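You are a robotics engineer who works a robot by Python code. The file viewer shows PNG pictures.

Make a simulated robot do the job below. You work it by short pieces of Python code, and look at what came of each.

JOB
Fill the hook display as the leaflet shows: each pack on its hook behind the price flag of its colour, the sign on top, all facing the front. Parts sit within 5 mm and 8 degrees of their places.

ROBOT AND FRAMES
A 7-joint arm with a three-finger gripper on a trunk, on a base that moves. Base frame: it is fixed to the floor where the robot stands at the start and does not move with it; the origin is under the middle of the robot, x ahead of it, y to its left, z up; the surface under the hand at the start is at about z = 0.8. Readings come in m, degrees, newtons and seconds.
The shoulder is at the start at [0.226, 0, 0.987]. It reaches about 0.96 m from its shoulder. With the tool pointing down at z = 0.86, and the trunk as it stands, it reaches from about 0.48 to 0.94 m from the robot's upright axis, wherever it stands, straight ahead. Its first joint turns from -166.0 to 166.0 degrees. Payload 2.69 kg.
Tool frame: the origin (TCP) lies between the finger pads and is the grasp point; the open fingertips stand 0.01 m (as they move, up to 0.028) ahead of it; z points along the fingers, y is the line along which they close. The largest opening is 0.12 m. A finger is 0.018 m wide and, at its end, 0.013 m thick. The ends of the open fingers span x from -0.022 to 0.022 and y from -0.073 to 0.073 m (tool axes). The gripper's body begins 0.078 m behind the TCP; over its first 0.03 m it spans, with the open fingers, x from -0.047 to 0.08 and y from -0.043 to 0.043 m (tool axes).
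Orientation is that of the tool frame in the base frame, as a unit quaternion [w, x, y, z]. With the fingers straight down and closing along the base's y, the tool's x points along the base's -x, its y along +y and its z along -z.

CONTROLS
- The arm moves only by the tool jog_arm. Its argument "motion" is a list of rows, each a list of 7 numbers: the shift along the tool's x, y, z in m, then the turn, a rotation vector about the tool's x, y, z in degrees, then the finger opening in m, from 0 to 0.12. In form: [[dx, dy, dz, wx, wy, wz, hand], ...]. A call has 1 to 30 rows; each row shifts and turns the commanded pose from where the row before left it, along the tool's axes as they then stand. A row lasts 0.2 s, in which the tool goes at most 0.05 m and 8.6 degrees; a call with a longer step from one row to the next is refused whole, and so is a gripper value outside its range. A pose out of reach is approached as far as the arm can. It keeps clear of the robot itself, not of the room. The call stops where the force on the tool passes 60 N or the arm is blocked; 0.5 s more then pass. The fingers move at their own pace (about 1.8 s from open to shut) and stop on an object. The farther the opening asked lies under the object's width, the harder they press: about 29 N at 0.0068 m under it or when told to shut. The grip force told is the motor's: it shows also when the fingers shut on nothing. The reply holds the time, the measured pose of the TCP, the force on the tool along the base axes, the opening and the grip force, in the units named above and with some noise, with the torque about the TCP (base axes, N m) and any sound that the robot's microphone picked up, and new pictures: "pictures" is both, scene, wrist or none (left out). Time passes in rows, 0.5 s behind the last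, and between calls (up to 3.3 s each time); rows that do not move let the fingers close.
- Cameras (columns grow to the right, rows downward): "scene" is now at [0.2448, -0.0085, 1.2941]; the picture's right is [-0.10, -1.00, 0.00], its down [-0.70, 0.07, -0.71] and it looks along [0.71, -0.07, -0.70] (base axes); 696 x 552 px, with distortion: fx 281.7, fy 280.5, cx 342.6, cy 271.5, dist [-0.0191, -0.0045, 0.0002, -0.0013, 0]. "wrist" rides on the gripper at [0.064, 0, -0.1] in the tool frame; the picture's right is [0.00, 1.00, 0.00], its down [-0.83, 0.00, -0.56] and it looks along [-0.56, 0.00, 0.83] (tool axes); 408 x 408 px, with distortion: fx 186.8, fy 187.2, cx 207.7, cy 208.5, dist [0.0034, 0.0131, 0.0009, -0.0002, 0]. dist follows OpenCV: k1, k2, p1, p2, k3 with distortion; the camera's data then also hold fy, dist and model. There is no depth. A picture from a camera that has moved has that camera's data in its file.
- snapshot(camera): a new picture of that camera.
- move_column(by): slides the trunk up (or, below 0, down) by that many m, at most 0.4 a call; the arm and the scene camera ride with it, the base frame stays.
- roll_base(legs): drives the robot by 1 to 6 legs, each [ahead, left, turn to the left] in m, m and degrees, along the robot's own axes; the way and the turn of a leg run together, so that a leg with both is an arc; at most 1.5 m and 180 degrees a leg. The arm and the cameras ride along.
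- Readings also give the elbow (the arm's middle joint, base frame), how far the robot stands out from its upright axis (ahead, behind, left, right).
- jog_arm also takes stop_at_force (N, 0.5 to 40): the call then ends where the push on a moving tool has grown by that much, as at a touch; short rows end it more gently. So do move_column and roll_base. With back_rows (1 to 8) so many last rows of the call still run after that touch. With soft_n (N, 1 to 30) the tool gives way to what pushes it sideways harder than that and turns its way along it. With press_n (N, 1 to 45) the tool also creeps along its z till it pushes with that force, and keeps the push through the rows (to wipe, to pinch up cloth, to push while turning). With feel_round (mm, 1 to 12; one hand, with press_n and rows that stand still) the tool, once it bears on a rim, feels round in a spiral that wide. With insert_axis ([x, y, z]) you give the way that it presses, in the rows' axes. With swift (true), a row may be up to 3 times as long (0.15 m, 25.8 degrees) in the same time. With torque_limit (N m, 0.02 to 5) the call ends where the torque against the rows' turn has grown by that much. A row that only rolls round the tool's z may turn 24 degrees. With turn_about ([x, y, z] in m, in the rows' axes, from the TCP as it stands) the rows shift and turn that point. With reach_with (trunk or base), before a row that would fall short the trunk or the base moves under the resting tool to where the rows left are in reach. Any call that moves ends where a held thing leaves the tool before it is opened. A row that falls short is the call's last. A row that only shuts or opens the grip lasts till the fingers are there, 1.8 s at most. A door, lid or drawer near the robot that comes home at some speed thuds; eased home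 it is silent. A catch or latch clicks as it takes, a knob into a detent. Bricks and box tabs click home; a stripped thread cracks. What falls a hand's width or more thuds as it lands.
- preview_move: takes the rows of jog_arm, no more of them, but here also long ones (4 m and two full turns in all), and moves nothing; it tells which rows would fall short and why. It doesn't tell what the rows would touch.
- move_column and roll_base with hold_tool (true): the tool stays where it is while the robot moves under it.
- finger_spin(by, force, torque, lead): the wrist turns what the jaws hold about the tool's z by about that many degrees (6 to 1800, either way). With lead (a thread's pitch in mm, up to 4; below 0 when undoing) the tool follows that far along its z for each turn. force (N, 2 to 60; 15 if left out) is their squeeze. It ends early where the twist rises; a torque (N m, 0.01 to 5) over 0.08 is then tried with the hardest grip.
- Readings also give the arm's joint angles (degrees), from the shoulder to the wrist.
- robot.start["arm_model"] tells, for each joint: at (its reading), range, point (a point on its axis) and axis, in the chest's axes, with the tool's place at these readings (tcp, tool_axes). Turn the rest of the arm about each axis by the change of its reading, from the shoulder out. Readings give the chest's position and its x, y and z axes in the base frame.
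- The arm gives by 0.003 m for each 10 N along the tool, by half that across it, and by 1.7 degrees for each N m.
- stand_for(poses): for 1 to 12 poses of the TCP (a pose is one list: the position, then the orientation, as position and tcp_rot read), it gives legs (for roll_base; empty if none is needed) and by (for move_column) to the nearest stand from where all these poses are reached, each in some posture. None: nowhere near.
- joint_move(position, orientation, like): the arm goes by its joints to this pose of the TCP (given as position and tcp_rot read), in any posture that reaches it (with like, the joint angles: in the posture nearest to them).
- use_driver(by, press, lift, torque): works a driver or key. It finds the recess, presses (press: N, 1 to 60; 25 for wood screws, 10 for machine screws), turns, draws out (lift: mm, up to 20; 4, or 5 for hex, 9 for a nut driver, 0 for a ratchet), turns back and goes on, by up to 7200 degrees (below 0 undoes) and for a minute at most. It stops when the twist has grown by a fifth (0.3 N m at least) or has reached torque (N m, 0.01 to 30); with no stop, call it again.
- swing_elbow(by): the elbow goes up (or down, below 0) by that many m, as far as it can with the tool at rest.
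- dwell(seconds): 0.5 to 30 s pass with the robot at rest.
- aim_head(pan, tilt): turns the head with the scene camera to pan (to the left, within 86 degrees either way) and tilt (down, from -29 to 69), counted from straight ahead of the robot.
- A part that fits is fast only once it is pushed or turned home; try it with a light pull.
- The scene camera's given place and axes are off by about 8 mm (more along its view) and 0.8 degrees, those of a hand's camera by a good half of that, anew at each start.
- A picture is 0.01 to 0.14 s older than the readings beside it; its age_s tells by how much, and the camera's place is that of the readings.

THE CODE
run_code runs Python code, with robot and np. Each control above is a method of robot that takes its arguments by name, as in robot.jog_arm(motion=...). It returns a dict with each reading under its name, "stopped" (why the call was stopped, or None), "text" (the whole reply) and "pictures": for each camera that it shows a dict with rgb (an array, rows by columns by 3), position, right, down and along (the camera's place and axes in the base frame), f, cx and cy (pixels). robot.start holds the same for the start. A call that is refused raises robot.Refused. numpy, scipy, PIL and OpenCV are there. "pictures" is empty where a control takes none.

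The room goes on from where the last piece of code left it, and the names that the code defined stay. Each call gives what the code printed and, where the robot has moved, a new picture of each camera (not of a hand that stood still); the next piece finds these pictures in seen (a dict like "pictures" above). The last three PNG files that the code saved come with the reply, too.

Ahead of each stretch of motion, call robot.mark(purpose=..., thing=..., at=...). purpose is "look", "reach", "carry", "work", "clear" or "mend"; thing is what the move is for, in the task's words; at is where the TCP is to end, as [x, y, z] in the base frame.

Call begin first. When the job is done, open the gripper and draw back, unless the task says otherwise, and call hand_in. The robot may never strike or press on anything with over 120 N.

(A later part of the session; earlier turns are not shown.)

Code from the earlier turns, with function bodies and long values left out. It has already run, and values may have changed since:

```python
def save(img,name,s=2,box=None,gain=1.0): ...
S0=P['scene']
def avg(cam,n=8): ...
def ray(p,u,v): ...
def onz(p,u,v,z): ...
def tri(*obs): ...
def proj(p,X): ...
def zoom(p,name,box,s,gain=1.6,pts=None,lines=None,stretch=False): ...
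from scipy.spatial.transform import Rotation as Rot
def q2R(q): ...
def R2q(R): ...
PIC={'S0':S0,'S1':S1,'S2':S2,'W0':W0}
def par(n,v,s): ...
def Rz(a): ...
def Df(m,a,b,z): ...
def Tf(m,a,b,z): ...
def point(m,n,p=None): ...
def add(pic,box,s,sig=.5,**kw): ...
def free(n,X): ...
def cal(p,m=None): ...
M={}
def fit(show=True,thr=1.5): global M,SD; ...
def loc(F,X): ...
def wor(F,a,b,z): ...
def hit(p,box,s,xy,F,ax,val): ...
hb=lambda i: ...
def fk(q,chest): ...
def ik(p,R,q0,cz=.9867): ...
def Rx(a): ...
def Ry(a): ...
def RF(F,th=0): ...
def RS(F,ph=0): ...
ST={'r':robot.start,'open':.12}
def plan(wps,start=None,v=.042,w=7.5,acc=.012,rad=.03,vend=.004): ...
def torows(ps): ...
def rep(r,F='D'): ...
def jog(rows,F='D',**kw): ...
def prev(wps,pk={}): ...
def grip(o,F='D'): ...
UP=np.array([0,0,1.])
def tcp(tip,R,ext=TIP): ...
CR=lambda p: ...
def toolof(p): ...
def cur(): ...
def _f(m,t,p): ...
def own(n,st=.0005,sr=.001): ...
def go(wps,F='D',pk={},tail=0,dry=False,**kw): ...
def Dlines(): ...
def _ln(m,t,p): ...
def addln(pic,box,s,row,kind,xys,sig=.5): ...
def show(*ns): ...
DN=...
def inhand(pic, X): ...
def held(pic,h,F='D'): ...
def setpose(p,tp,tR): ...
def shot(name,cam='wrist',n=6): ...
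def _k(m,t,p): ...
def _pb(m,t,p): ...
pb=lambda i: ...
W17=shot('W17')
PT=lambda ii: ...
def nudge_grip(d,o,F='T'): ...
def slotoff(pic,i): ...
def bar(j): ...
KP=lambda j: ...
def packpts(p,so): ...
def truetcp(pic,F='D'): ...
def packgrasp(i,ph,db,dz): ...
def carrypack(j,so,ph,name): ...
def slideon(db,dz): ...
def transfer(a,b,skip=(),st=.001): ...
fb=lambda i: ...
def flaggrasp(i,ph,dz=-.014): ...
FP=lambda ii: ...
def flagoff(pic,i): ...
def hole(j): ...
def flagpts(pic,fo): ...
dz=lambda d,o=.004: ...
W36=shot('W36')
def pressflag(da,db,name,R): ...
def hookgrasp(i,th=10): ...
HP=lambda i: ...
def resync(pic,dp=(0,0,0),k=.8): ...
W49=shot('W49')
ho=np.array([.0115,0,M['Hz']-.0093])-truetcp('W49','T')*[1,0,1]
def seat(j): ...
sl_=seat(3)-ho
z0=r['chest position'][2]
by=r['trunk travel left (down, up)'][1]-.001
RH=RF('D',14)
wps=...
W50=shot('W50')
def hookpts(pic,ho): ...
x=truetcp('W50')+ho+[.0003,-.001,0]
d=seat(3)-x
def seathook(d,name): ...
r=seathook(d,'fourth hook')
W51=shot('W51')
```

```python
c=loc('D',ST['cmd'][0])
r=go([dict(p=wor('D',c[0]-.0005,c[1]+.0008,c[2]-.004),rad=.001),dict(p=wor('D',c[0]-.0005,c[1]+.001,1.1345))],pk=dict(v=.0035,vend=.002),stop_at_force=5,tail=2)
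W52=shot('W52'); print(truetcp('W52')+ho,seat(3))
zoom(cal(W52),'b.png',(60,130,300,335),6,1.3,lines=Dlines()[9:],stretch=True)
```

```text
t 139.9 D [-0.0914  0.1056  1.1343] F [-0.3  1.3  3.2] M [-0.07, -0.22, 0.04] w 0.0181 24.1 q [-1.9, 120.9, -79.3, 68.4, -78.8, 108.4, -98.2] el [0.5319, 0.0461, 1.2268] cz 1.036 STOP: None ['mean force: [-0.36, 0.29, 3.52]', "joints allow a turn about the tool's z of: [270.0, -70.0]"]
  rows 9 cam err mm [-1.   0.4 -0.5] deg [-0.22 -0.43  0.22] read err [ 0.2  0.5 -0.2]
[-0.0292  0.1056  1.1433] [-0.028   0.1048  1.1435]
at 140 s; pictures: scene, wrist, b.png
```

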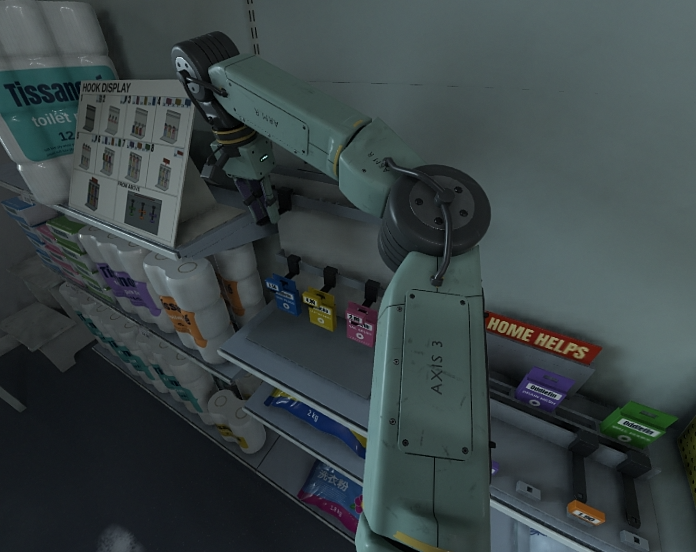

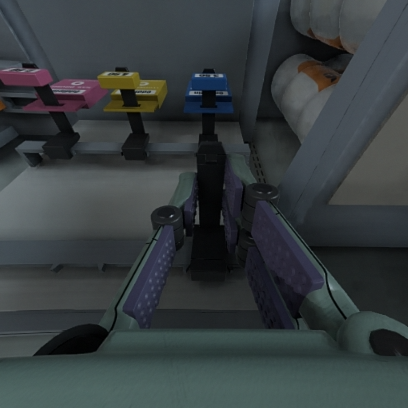

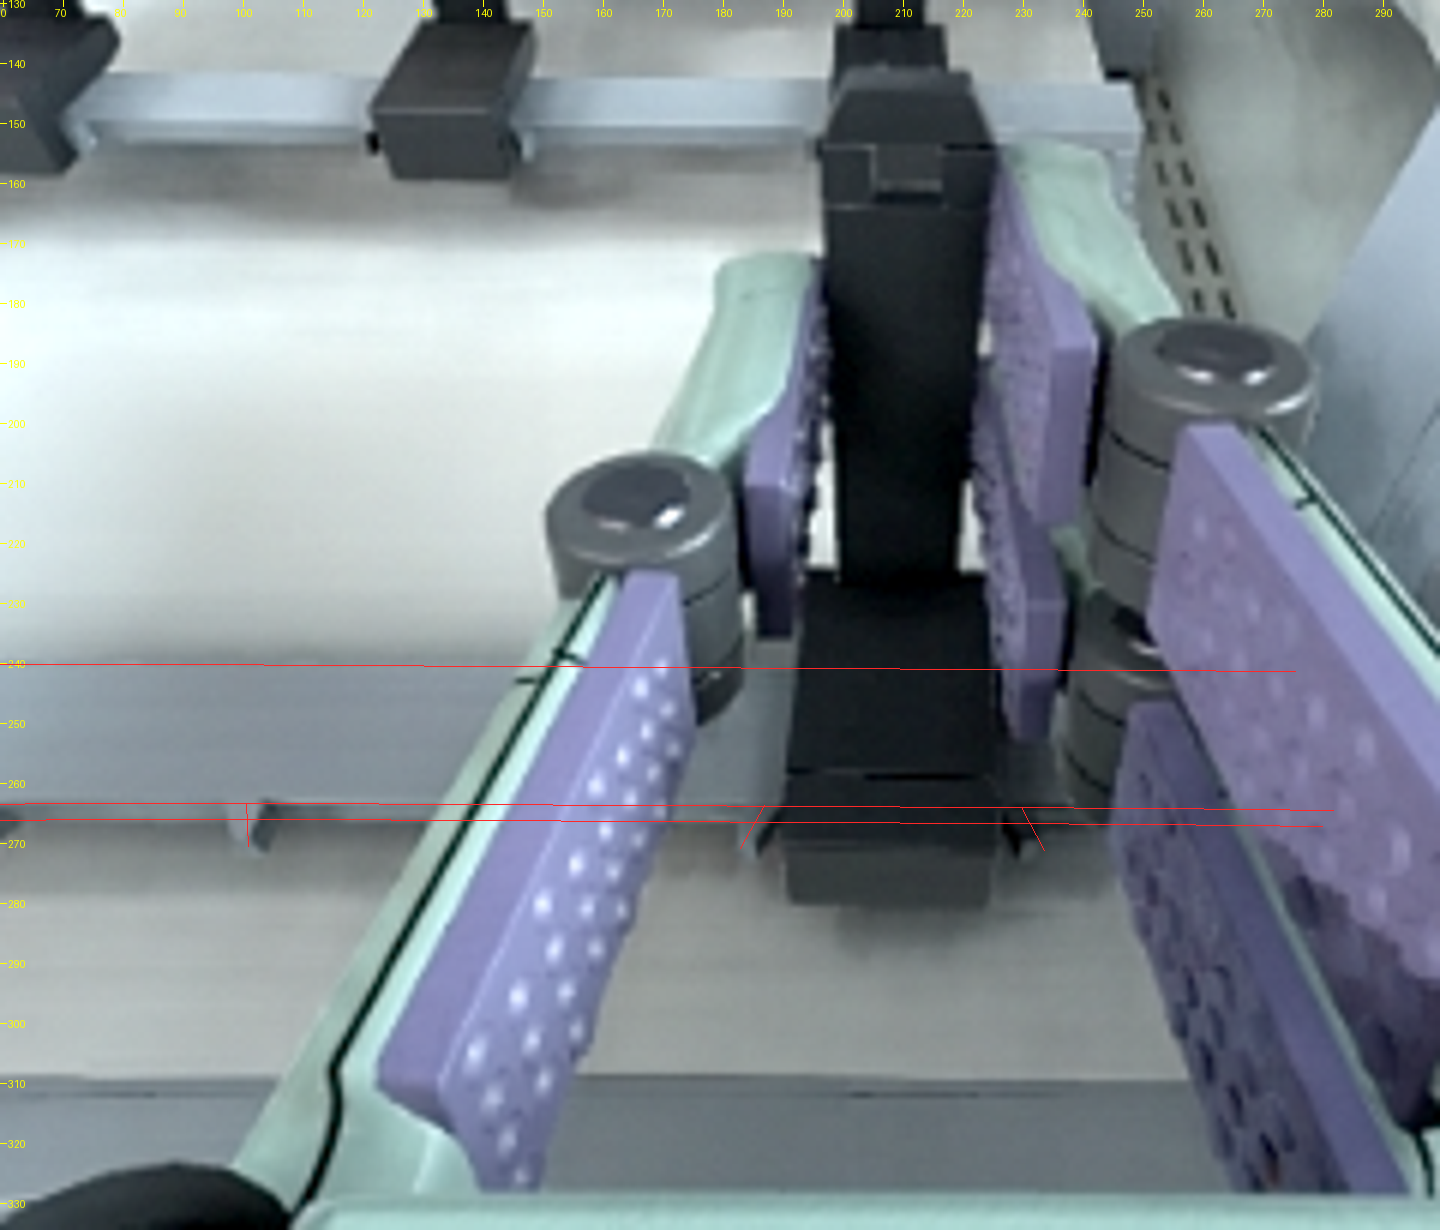

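```python
c=loc('D',ST['cmd'][0])
robot.mark(purpose='clear',thing='fourth hook',at=wor('D',*(c+[-.015,0,.025])).tolist())
grip(.036)
W53=shot('W53'); zoom(cal(W53),'a.png',(130,125,290,300),6,1.6,stretch=True,pts=KP(3))
g,Rg=hookgrasp(4,14)
robot.mark(purpose='reach',thing='fifth hook',at=g.tolist())
go([dict(p=wor('D',*(c+[-.012,0,.028])),v=.015,rad=.01),dict(p=wor('D',-.14,-.17,1.13),rad=.1),dict(p=g+UP*.09,R=Rg,rad=.05),dict(p=g,v=.015)],'T')
W54=shot('W54'); zoom(cal(W54),'b.png',(130,100,290,310),6,1.5,stretch=True,pts=HP(4)); print(truetcp('W54','T')-loc('T',g))
```

```text
t 140.8 D [-0.0917  0.1056  1.1333] F [ 0.  -0.3  0.1] M [0.02, 0.0, 0.0] w 0.0364 0.1 q [-1.8, 120.7, -79.2, 68.4, -78.6, 108.4, -98.2] el [0.5311, 0.0439, 1.2269] cz 1.0359 STOP: None ['mean force: [0.05, 0.09, 0.95]', "joints allow a turn about the tool's z of: [270.0, -70.0]"]
t 146.6 T [-0.0504 -0.109   0.8389] F [-0.2 -0.8 -0.3] M [0.01, 0.02, 0.01] w 0.0364 0.0 q [111.7, 82.6, -81.1, 131.1, -96.3, 89.1, -152.8] el [0.1261, -0.3427, 0.9955] cz 1.036 STOP: None ["joints allow a turn about the tool's z of: [330.0, -20.0]"]
  rows 27 cam err mm [ 1.4  2.9 -1.6] deg [-0.08  0.09  0.31] read err [ 2.1  1.9 -0.6]
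[ 0.0022  0.0022 -0.0008]
at 147 s; pictures: scene, wrist, a.png, b.png
```

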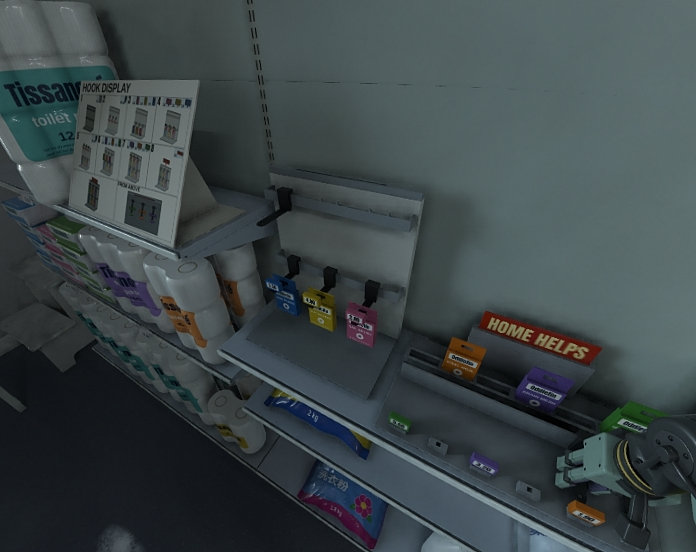

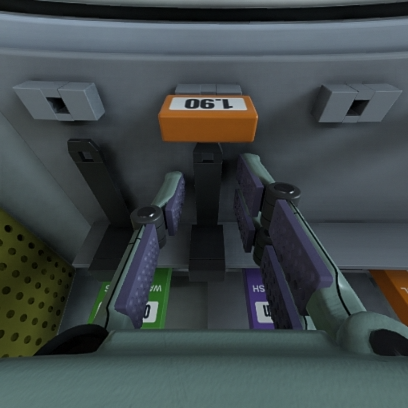

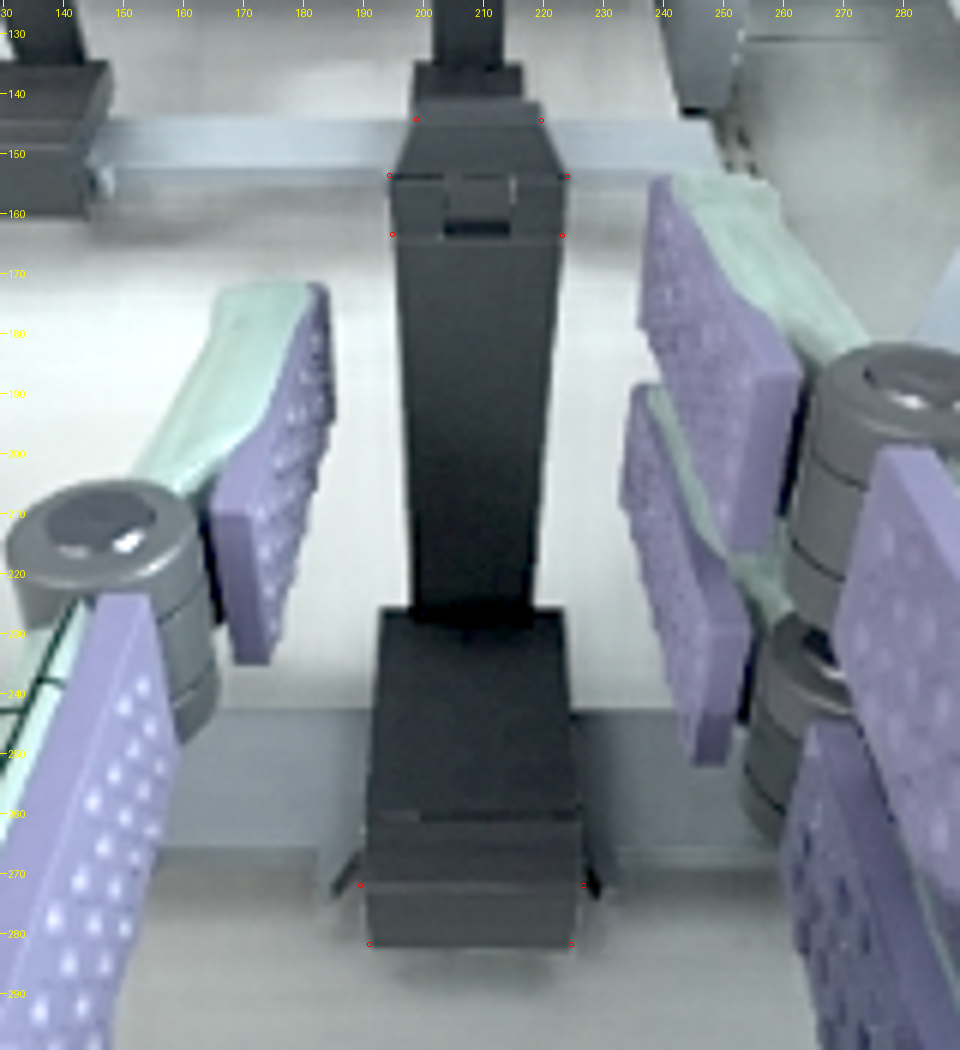

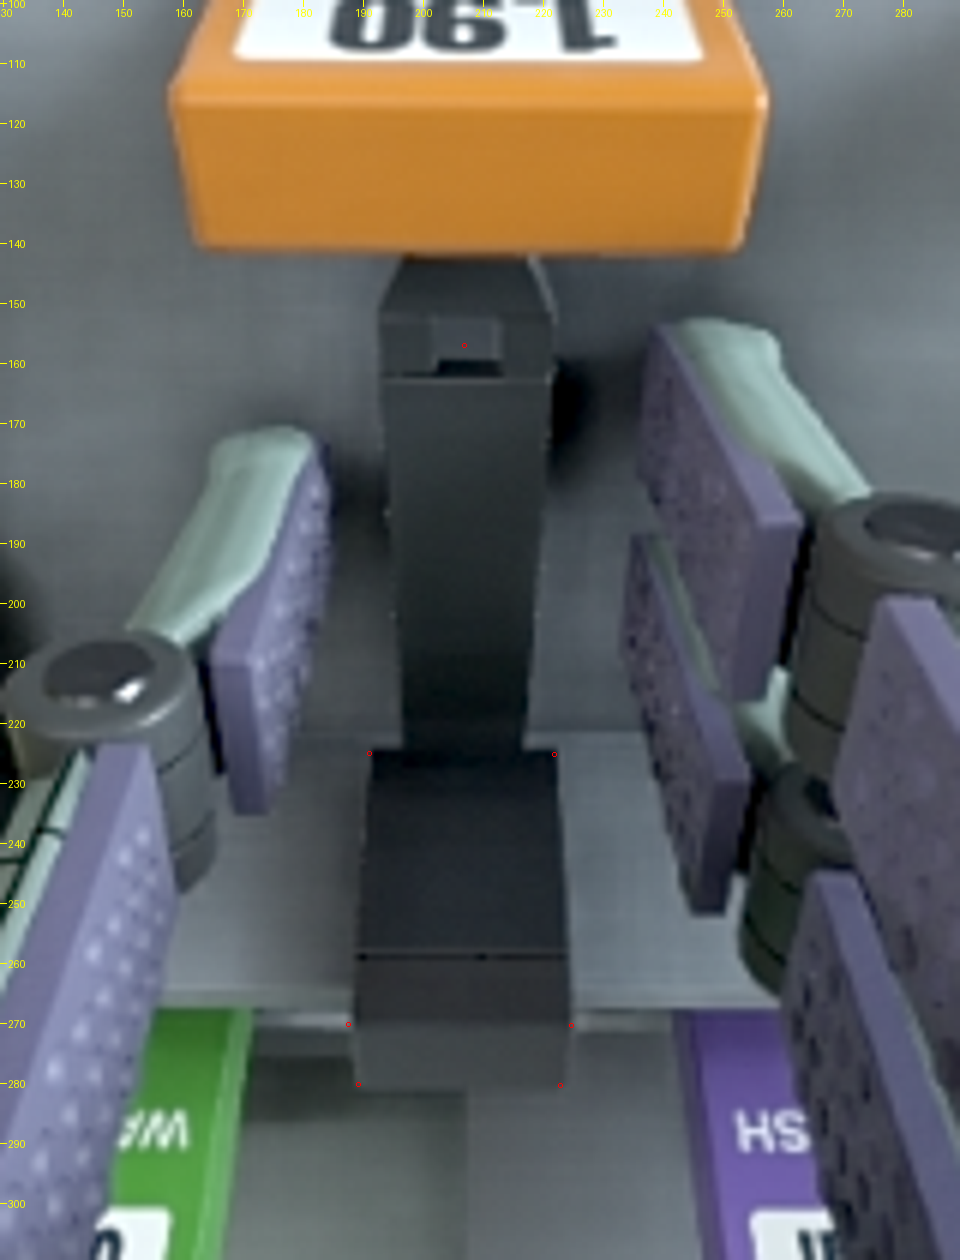

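```python
own('W53',.0007,.0012)
add('W53',(130,125),6,K_3_ml=(567,177),K_3_mr=(391,176),K_3_nl=(563,238),K_3_nr=(394,237),K_3_fl=(583,886),K_3_fr=(364,884),K_3_bl=(574,949),K_3_br=(370,947))
ST['cmd']=(ST['cmd'][0]+Rz(M['Dyaw'])@[.001,.001,-.0005],ST['cmd'][1])
r=nudge_grip([0,-.002,0],.008); assert .016<r['gripper_width']<.02
W55=shot('W55'); zoom(cal(W55),'a.png',(160,130,270,290),7,1.5,stretch=True,pts=HP(4))
ho=np.array([.0115,0,M['Hz']-.0093])-truetcp('W55','T')*[1,0,1]
sl_=seat(4)-ho; print(ho,sl_)
robot.mark(purpose='carry',thing='fifth hook',at=wor('D',*sl_).tolist())
go([dict(p=ST['cmd'][0]+UP*.09,rad=.05,v=.02),dict(p=wor('D',-.135,-.2,1.16),R=RH,rad=.1),dict(p=wor('D',*(sl_+[-.03,0,.034])),rad=.02),dict(p=wor('D',*(sl_+[-.003,0,.026])),v=.012)])
W56=shot('W56'); print(truetcp('W56')+ho,seat(4))
zoom(cal(W56),'b.png',(60,130,408,320),4,1.3,lines=Dlines()[9:],pts=hookpts('W56',ho),stretch=True)
zoom(cal(W56),'c.png',(0,190,408,330),4,1.3,stretch=True)
```

```text
t 147.5 T [-0.051  -0.1115  0.8398] F [-0.9 -0.3  0.2] M [0.02, -0.01, 0.0] w 0.0181 25.0 q [112.0, 82.6, -81.0, 130.9, -96.1, 89.2, -153.3] el [0.1252, -0.3448, 0.9965] cz 1.036 STOP: None ["joints allow a turn about the tool's z of: [330.0, -20.0]"]
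[0.0626 0.     0.0082] [-0.0907  0.      1.1352]
t 152.6 D [-0.0938 -0.0015  1.1622] F [ 0.2 -0.4  0.6] M [0.02, 0.01, -0.02] w 0.0181 24.8 q [17.4, 122.8, -69.1, 83.1, -72.3, 109.9, -98.2] el [0.5204, -0.0608, 1.2433] cz 1.0355 STOP: None ["joints allow a turn about the tool's z of: [270.0, -70.0]"]
  rows 23 cam err mm [-0.4  0.4 -1.2] deg [-0.03 -0.04  0.26] read err [-0.1 -1.5  1. ]
[-0.031  -0.001   1.1699] [-0.028   0.      1.1435]
at 153 s; pictures: scene, wrist, a.png, b.png, c.png
```

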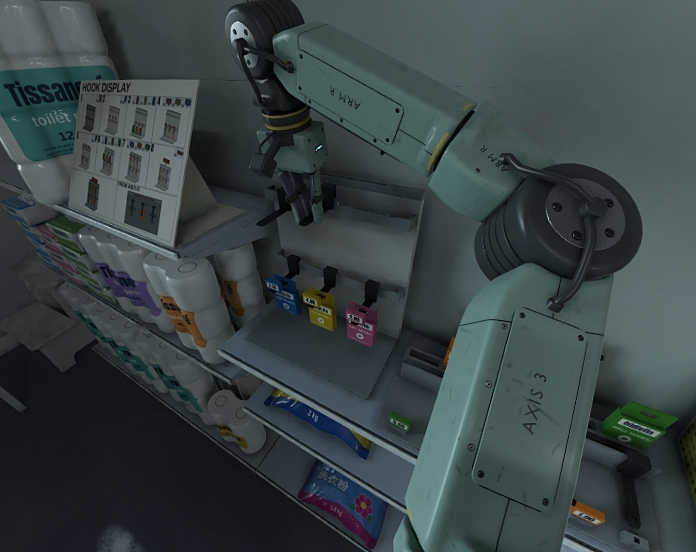

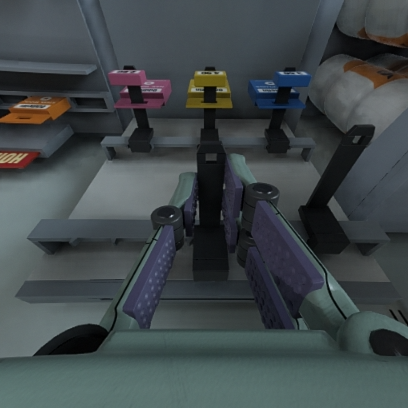

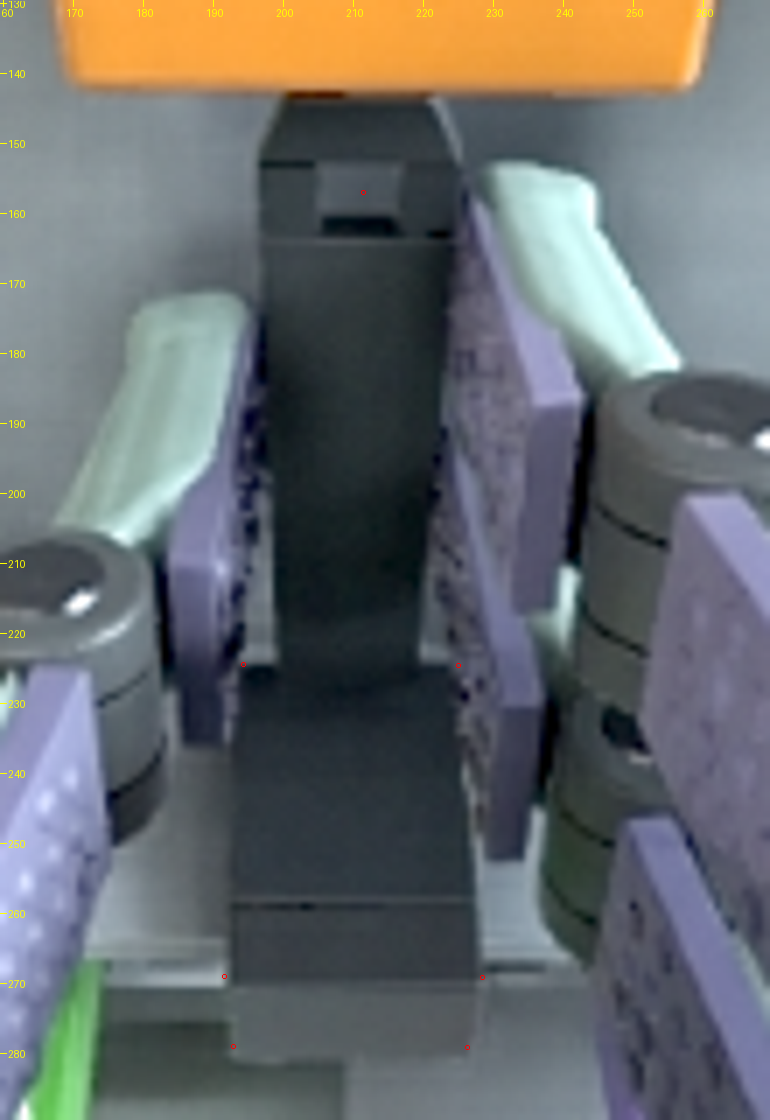

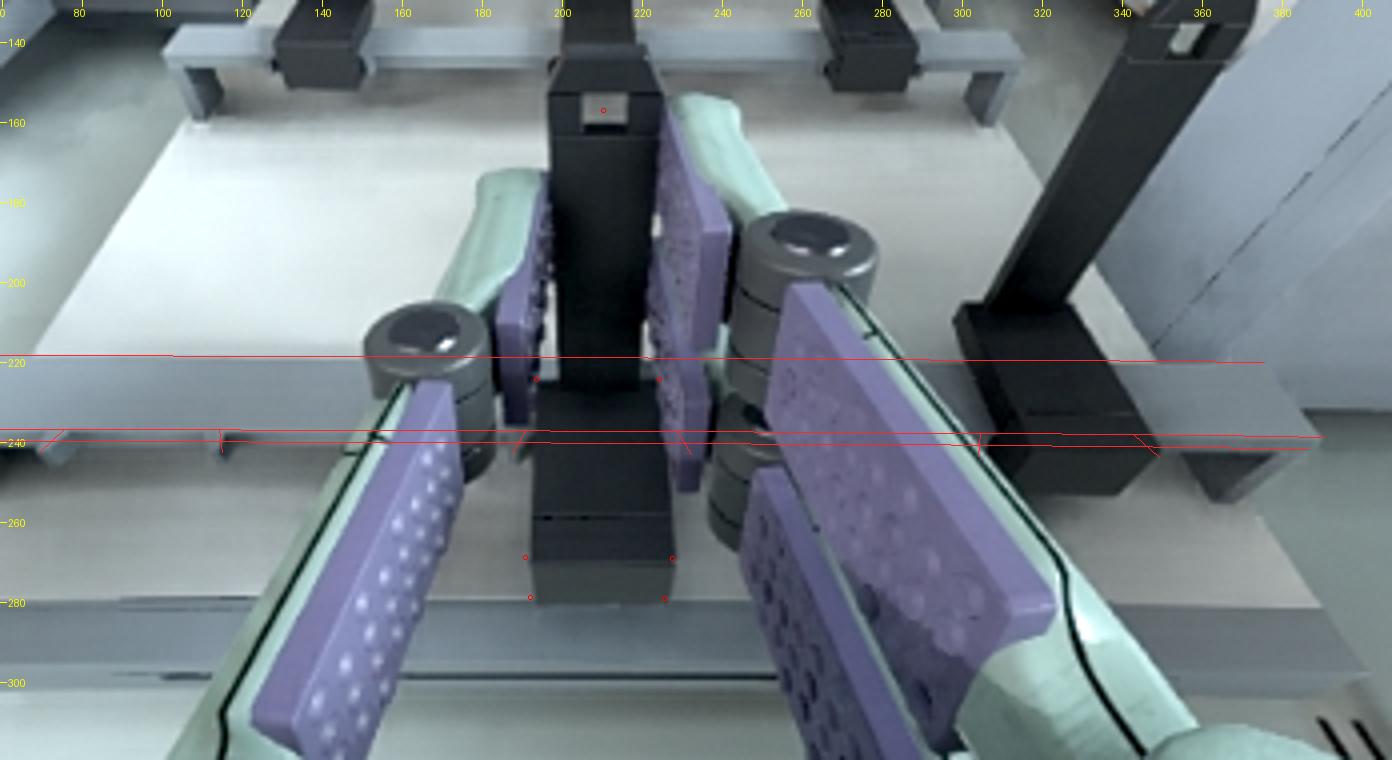

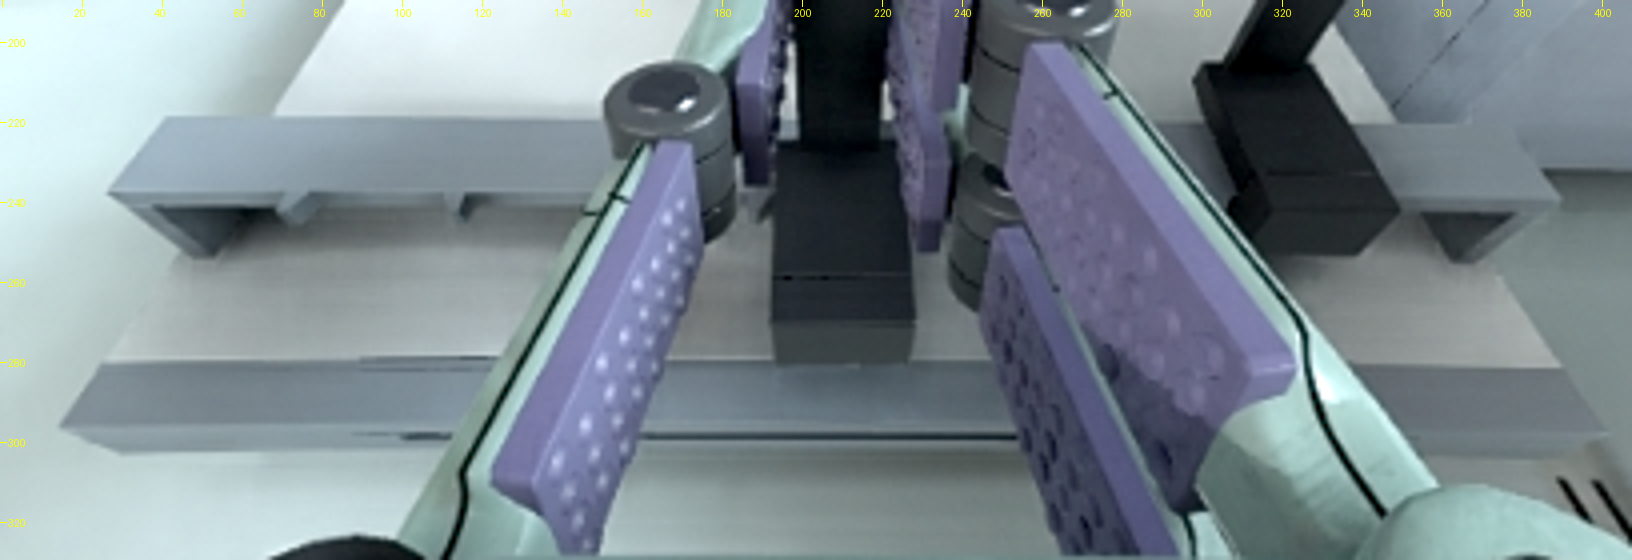

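```python
def seathook(d):
    c=loc('D',ST['cmd'][0]); e=c+d
    return go([dict(p=wor('D',e[0]+.0002,e[1],e[2]+.020),rad=.002),dict(p=wor('D',e[0],e[1],e[2]))],pk=dict(v=.0035,vend=.002),stop_at_force=6,tail=2)
r=seathook(np.array([.0018,.0002,-.0262]))
W57=shot('W57'); x=truetcp('W57')+ho; print(x,seat(4))
zoom(cal(W57),'a.png',(130,125,408,300),5,1.3,lines=Dlines()[9:],stretch=True)
assert abs(x[2]-seat(4)[2])<.002 and r['stopped'] is None
c=loc('D',ST['cmd'][0])
robot.mark(purpose='clear',thing='fifth hook',at=wor('D',*(c+[-.015,0,.025])).tolist())
grip(.036)
W58=shot('W58'); zoom(cal(W58),'a.png',(130,125,408,300),5,1.6,stretch=True,pts=KP(3)+KP(4))
g,Rg=hookgrasp(5,14)
robot.mark(purpose='reach',thing='sixth hook',at=g.tolist())
go([dict(p=wor('D',*(c+[-.012,0,.028])),v=.015,rad=.01),dict(p=wor('D',-.14,-.22,1.13),rad=.1),dict(p=g+UP*.1,R=Rg,rad=.05),dict(p=g,v=.015)],'T')
W59=shot('W59'); zoom(cal(W59),'b.png',(130,100,290,310),6,1.5,stretch=True,pts=HP(5)); print(truetcp('W59','T')-loc('T',g))
```

```text
t 154.7 D [-0.0922 -0.0007  1.1351] F [2.1 0.4 1.2] M [-0.01, -0.04, 0.04] w 0.0181 25.6 q [18.5, 120.8, -70.0, 86.9, -73.2, 107.7, -96.4] el [0.5242, -0.0683, 1.2318] cz 1.0355 STOP: None ['mean force: [2.72, -0.4, 0.34]', "joints allow a turn about the tool's z of: [270.0, -70.0]"]
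  rows 10 cam err mm [ 0.3 -0.2 -0.3] deg [-0.03 -0.11  0.21] read err [-0.3 -0.9  0.1]
[-0.0291 -0.0005  1.1433] [-0.028   0.      1.1435]
t 155.5 D [-0.0932  0.0003  1.1345] F [ 0.7  0.  -0.2] M [-0.01, 0.0, -0.02] w 0.0363 0.0 q [18.6, 120.8, -70.0, 87.1, -73.2, 107.6, -96.3] el [0.5231, -0.0653, 1.229] cz 1.0355 STOP: None ['mean force: [1.1, 0.08, 0.32]', "joints allow a turn about the tool's z of: [270.0, -70.0]"]
t 161.1 T [-0.0534 -0.1863  0.841 ] F [-0.1  0.7  1.1] M [-0.01, 0.0, 0.02] w 0.0363 0.1 q [115.0, 79.3, -78.4, 121.7, -96.6, 91.7, -166.4] el [0.1073, -0.3365, 0.9748] cz 1.0351 STOP: None ["joints allow a turn about the tool's z of: [340.0, 0.0]"]
  rows 26 cam err mm [-1.3 -0.7  0.4] deg [-0.05 -0.01  0.23] read err [-0.9 -1.6  1.5]
[-0.0008 -0.0013  0.0013]
at 161 s; pictures: scene, wrist, a.png, b.png
```

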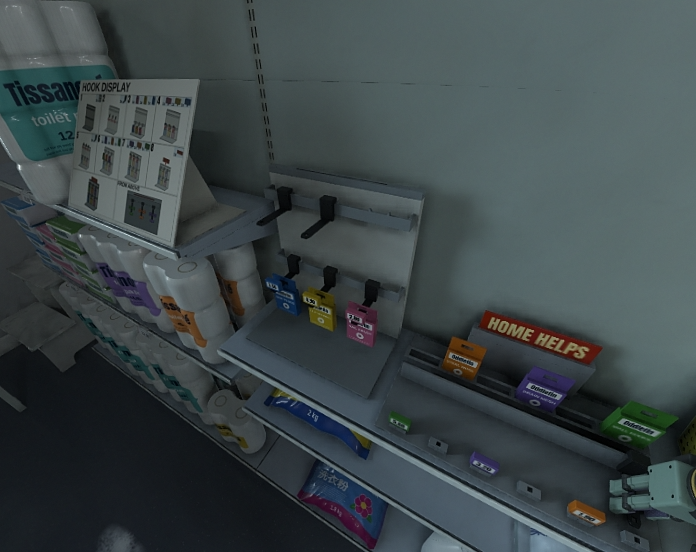

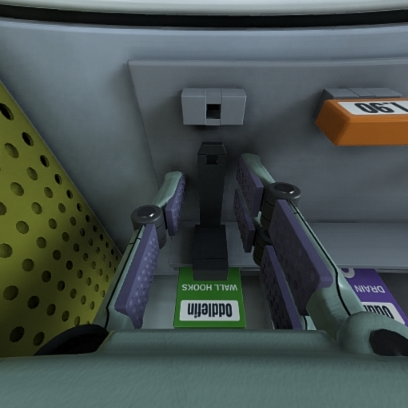

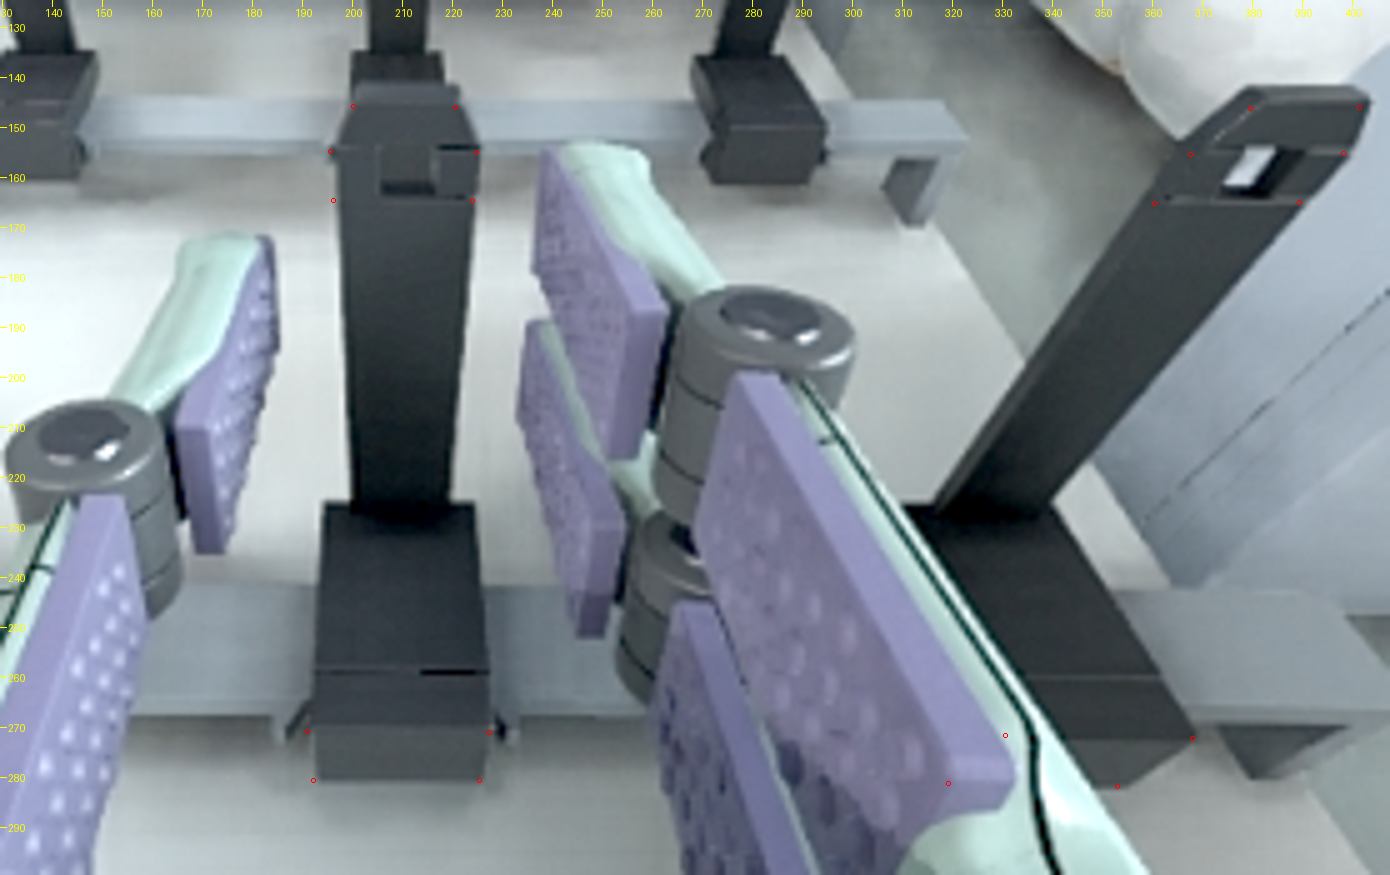

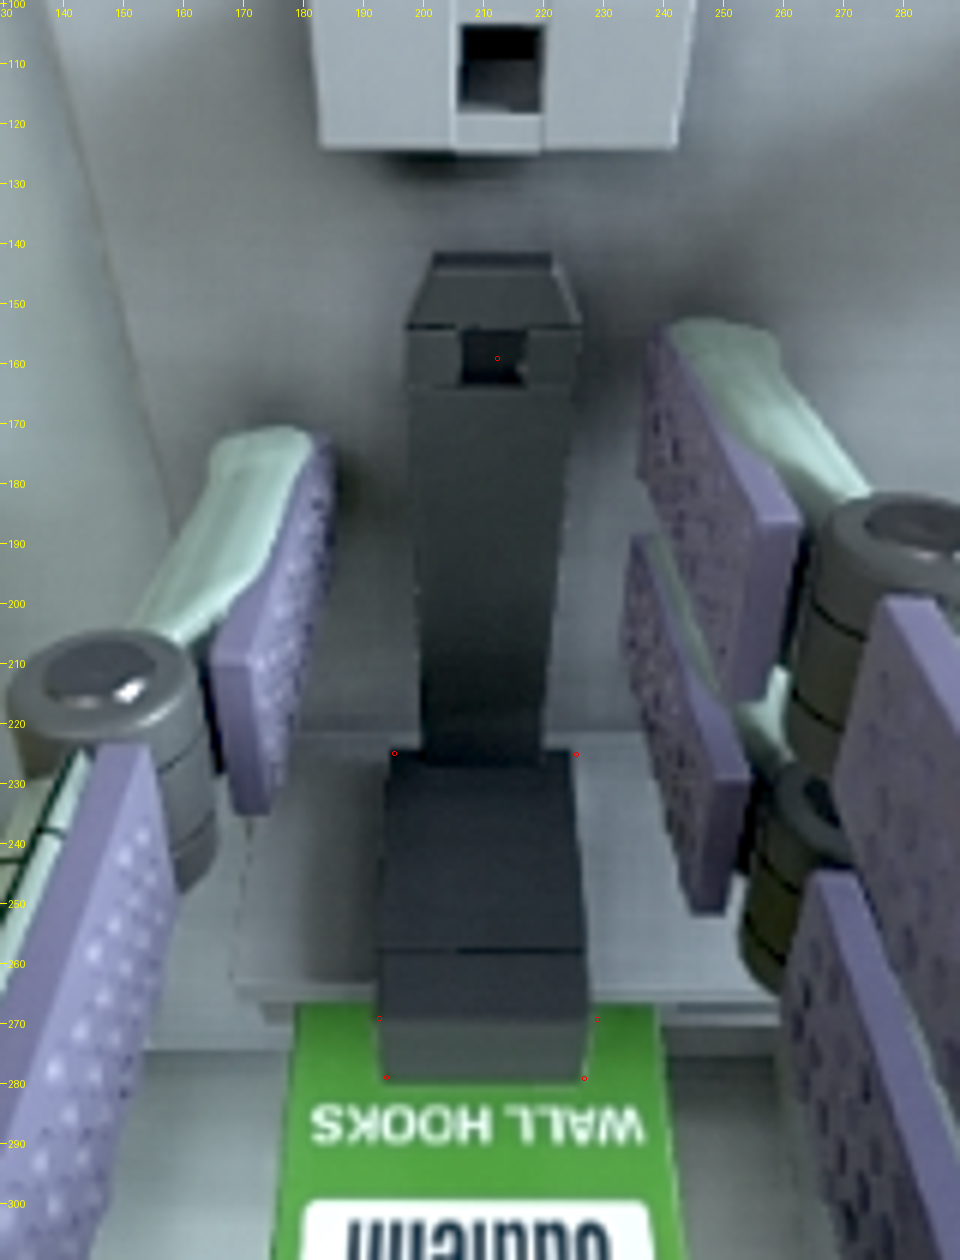

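```python
own('W58',.0007,.0012)
add('W58',(130,125),5,K_4_ml=(479,148),K_4_mr=(335,147),K_4_nl=(476,198),K_4_nr=(337,197),K_4_fl=(492,728),K_4_fr=(311,727),K_4_bl=(483,782),K_4_br=(318,781),K_3_ml=(1351,150),K_3_nl=(1305,202),K_3_fl=(1196,739),K_3_bl=(1122,789),rail_1_bl=(1309,591),rail_0_tl=(968,136),rail_0_bl=(941,101))
r=nudge_grip([0,0,-.001],.008); assert .016<r['gripper_width']<.02
W60=shot('W60'); zoom(cal(W60),'a.png',(160,130,270,290),7,1.5,stretch=True,pts=HP(5))
ho=np.array([.0115,0,M['Hz']-.0093])-truetcp('W60','T')*[1,0,1]
sl_=seat(5)-ho; print(ho,sl_)
robot.mark(purpose='carry',thing='sixth hook',at=wor('D',*sl_).tolist())
go([dict(p=ST['cmd'][0]+UP*.09,rad=.05,v=.02),dict(p=wor('D',-.135,-.27,1.15),R=RH,rad=.1),dict(p=wor('D',*(sl_+[-.03,0,.034])),rad=.02),dict(p=wor('D',*(sl_+[-.003,0,.026])),v=.012)])
W61=shot('W61'); print(truetcp('W61')+ho,seat(5))
zoom(cal(W61),'b.png',(100,130,408,320),5,1.3,lines=Dlines()[9:],pts=hookpts('W61',ho),stretch=True)
```

```text
t 162.0 T [-0.0526 -0.1873  0.8402] F [-0.   0.3 -0.5] M [-0.02, 0.02, 0.01] w 0.0178 25.6 q [114.9, 79.2, -78.5, 121.5, -96.7, 91.7, -166.5] el [0.1103, -0.34, 0.9751] cz 1.0351 STOP: None ["joints allow a turn about the tool's z of: [340.0, 0.0]"]
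[0.064  0.     0.0084] [-0.092  -0.1048  1.135 ]
t 167.1 D [-0.0964 -0.1059  1.1609] F [ 0.  -0.3  1. ] M [-0.01, -0.01, 0.01] w 0.0178 24.7 q [37.6, 122.8, -61.5, 96.0, -66.4, 107.6, -101.9] el [0.4762, -0.1548, 1.2455] cz 1.0355 STOP: None ["joints allow a turn about the tool's z of: [270.0, -70.0]"]
  rows 23 cam err mm [-0.8 -0.7 -0.4] deg [ 0.05 -0.13  0.19] read err [-1.4 -1.1 -0.1]
[-0.032  -0.1057  1.1693] [-0.028  -0.1048  1.1435]
at 167 s; pictures: scene, wrist, a.png, b.png
```

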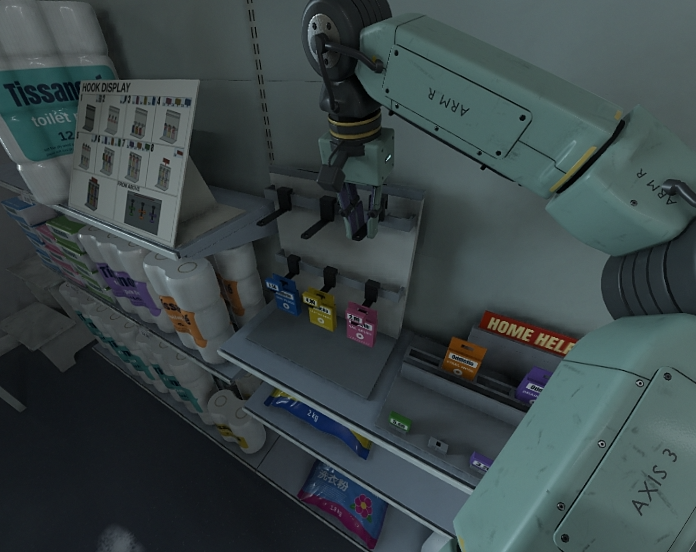

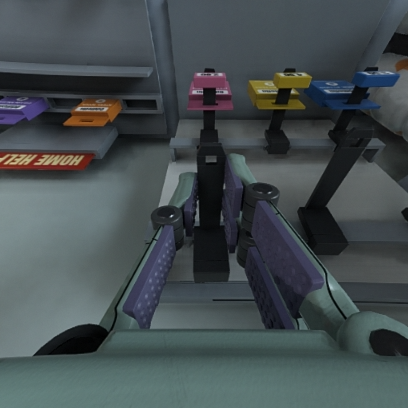

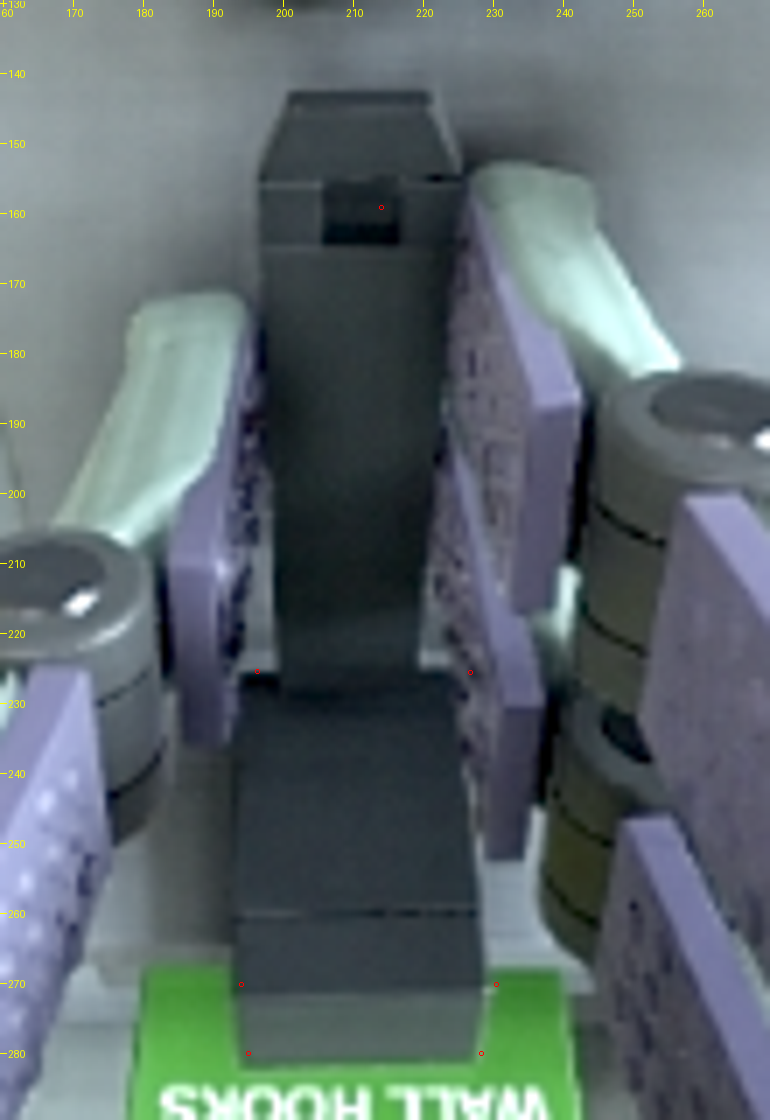

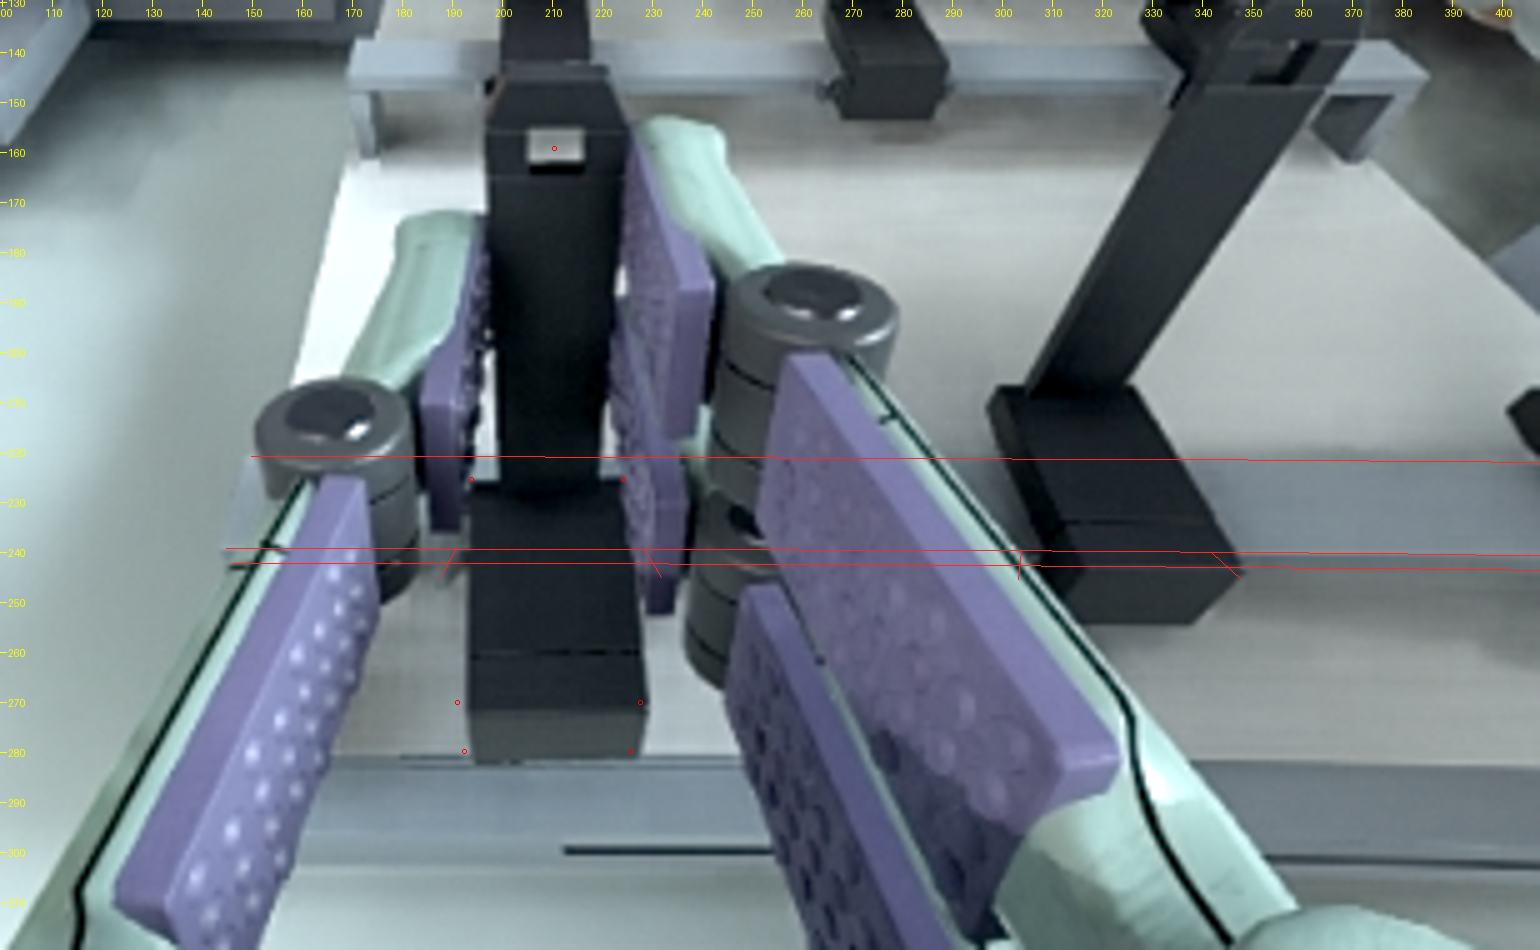

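```python
r=seathook(np.array([.0027,0,-.026]))
W62=shot('W62'); x=truetcp('W62')+ho; print(x,seat(5))
zoom(cal(W62),'a.png',(130,125,408,300),5,1.3,lines=Dlines()[9:],stretch=True)
assert abs(x[2]-seat(5)[2])<.002 and r['stopped'] is None
c=loc('D',ST['cmd'][0])
robot.mark(purpose='clear',thing='sixth hook',at=wor('D',*(c+[-.015,0,.025])).tolist())
grip(.036)
W63=shot('W63'); zoom(cal(W63),'a.png',(130,125,408,300),5,1.6,stretch=True,pts=KP(5)+KP(4))
for xy in[(300,1250),(100,1333),(800,1243),(800,1315)]: print(hit(W17,(0,0),4,xy,'T',1,-.29))
zoom(S0,'b.png',(500,190,660,350),6,1.6)
zoom(W36,'c.png',(0,240,408,380),4,1.6)
for uv in[(560,250),(575,265),(590,280)]: print(hit(S0,(0,0),1,uv,'T',1,-.29))
```

```text
t 169.2 D [-0.0927 -0.1063  1.1351] F [ 0.2 -0.7  1.1] M [0.0, 0.0, 0.01] w 0.0178 24.3 q [38.4, 120.9, -62.9, 99.3, -67.8, 105.5, -100.8] el [0.4814, -0.1614, 1.2349] cz 1.0354 STOP: None ['mean force: [-0.5, 0.07, 0.05]', "joints allow a turn about the tool's z of: [270.0, -70.0]"]
  rows 10 cam err mm [-0.2 -0.6 -0.4] deg [ 0.02 -0.05  0.2 ] read err [-0.4 -1.5  0.1]
[-0.0284 -0.106   1.1435] [-0.028  -0.1048  1.1435]
t 170.2 D [-0.0927 -0.1063  1.135 ] F [ 0.3  0.3 -0.3] M [0.02, -0.01, -0.03] w 0.0365 0.1 q [38.4, 120.8, -62.9, 99.3, -67.8, 105.5, -100.8] el [0.4814, -0.1614, 1.2349] cz 1.0354 STOP: None ['mean force: [-0.05, 0.1, -0.16]', "joints allow a turn about the tool's z of: [270.0, -70.0]"]
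[-0.0928 -0.29    0.911 ]
[-0.1335 -0.29    0.9318]
[ 0.0595 -0.29    0.9101]
[ 0.0602 -0.29    0.9304]
[ 0.0766 -0.29    0.9405]
[ 0.0268 -0.29    0.9472]
[-0.0165 -0.29    0.9531]
at 170 s; pictures: scene, wrist, a.png, b.png, c.png
```

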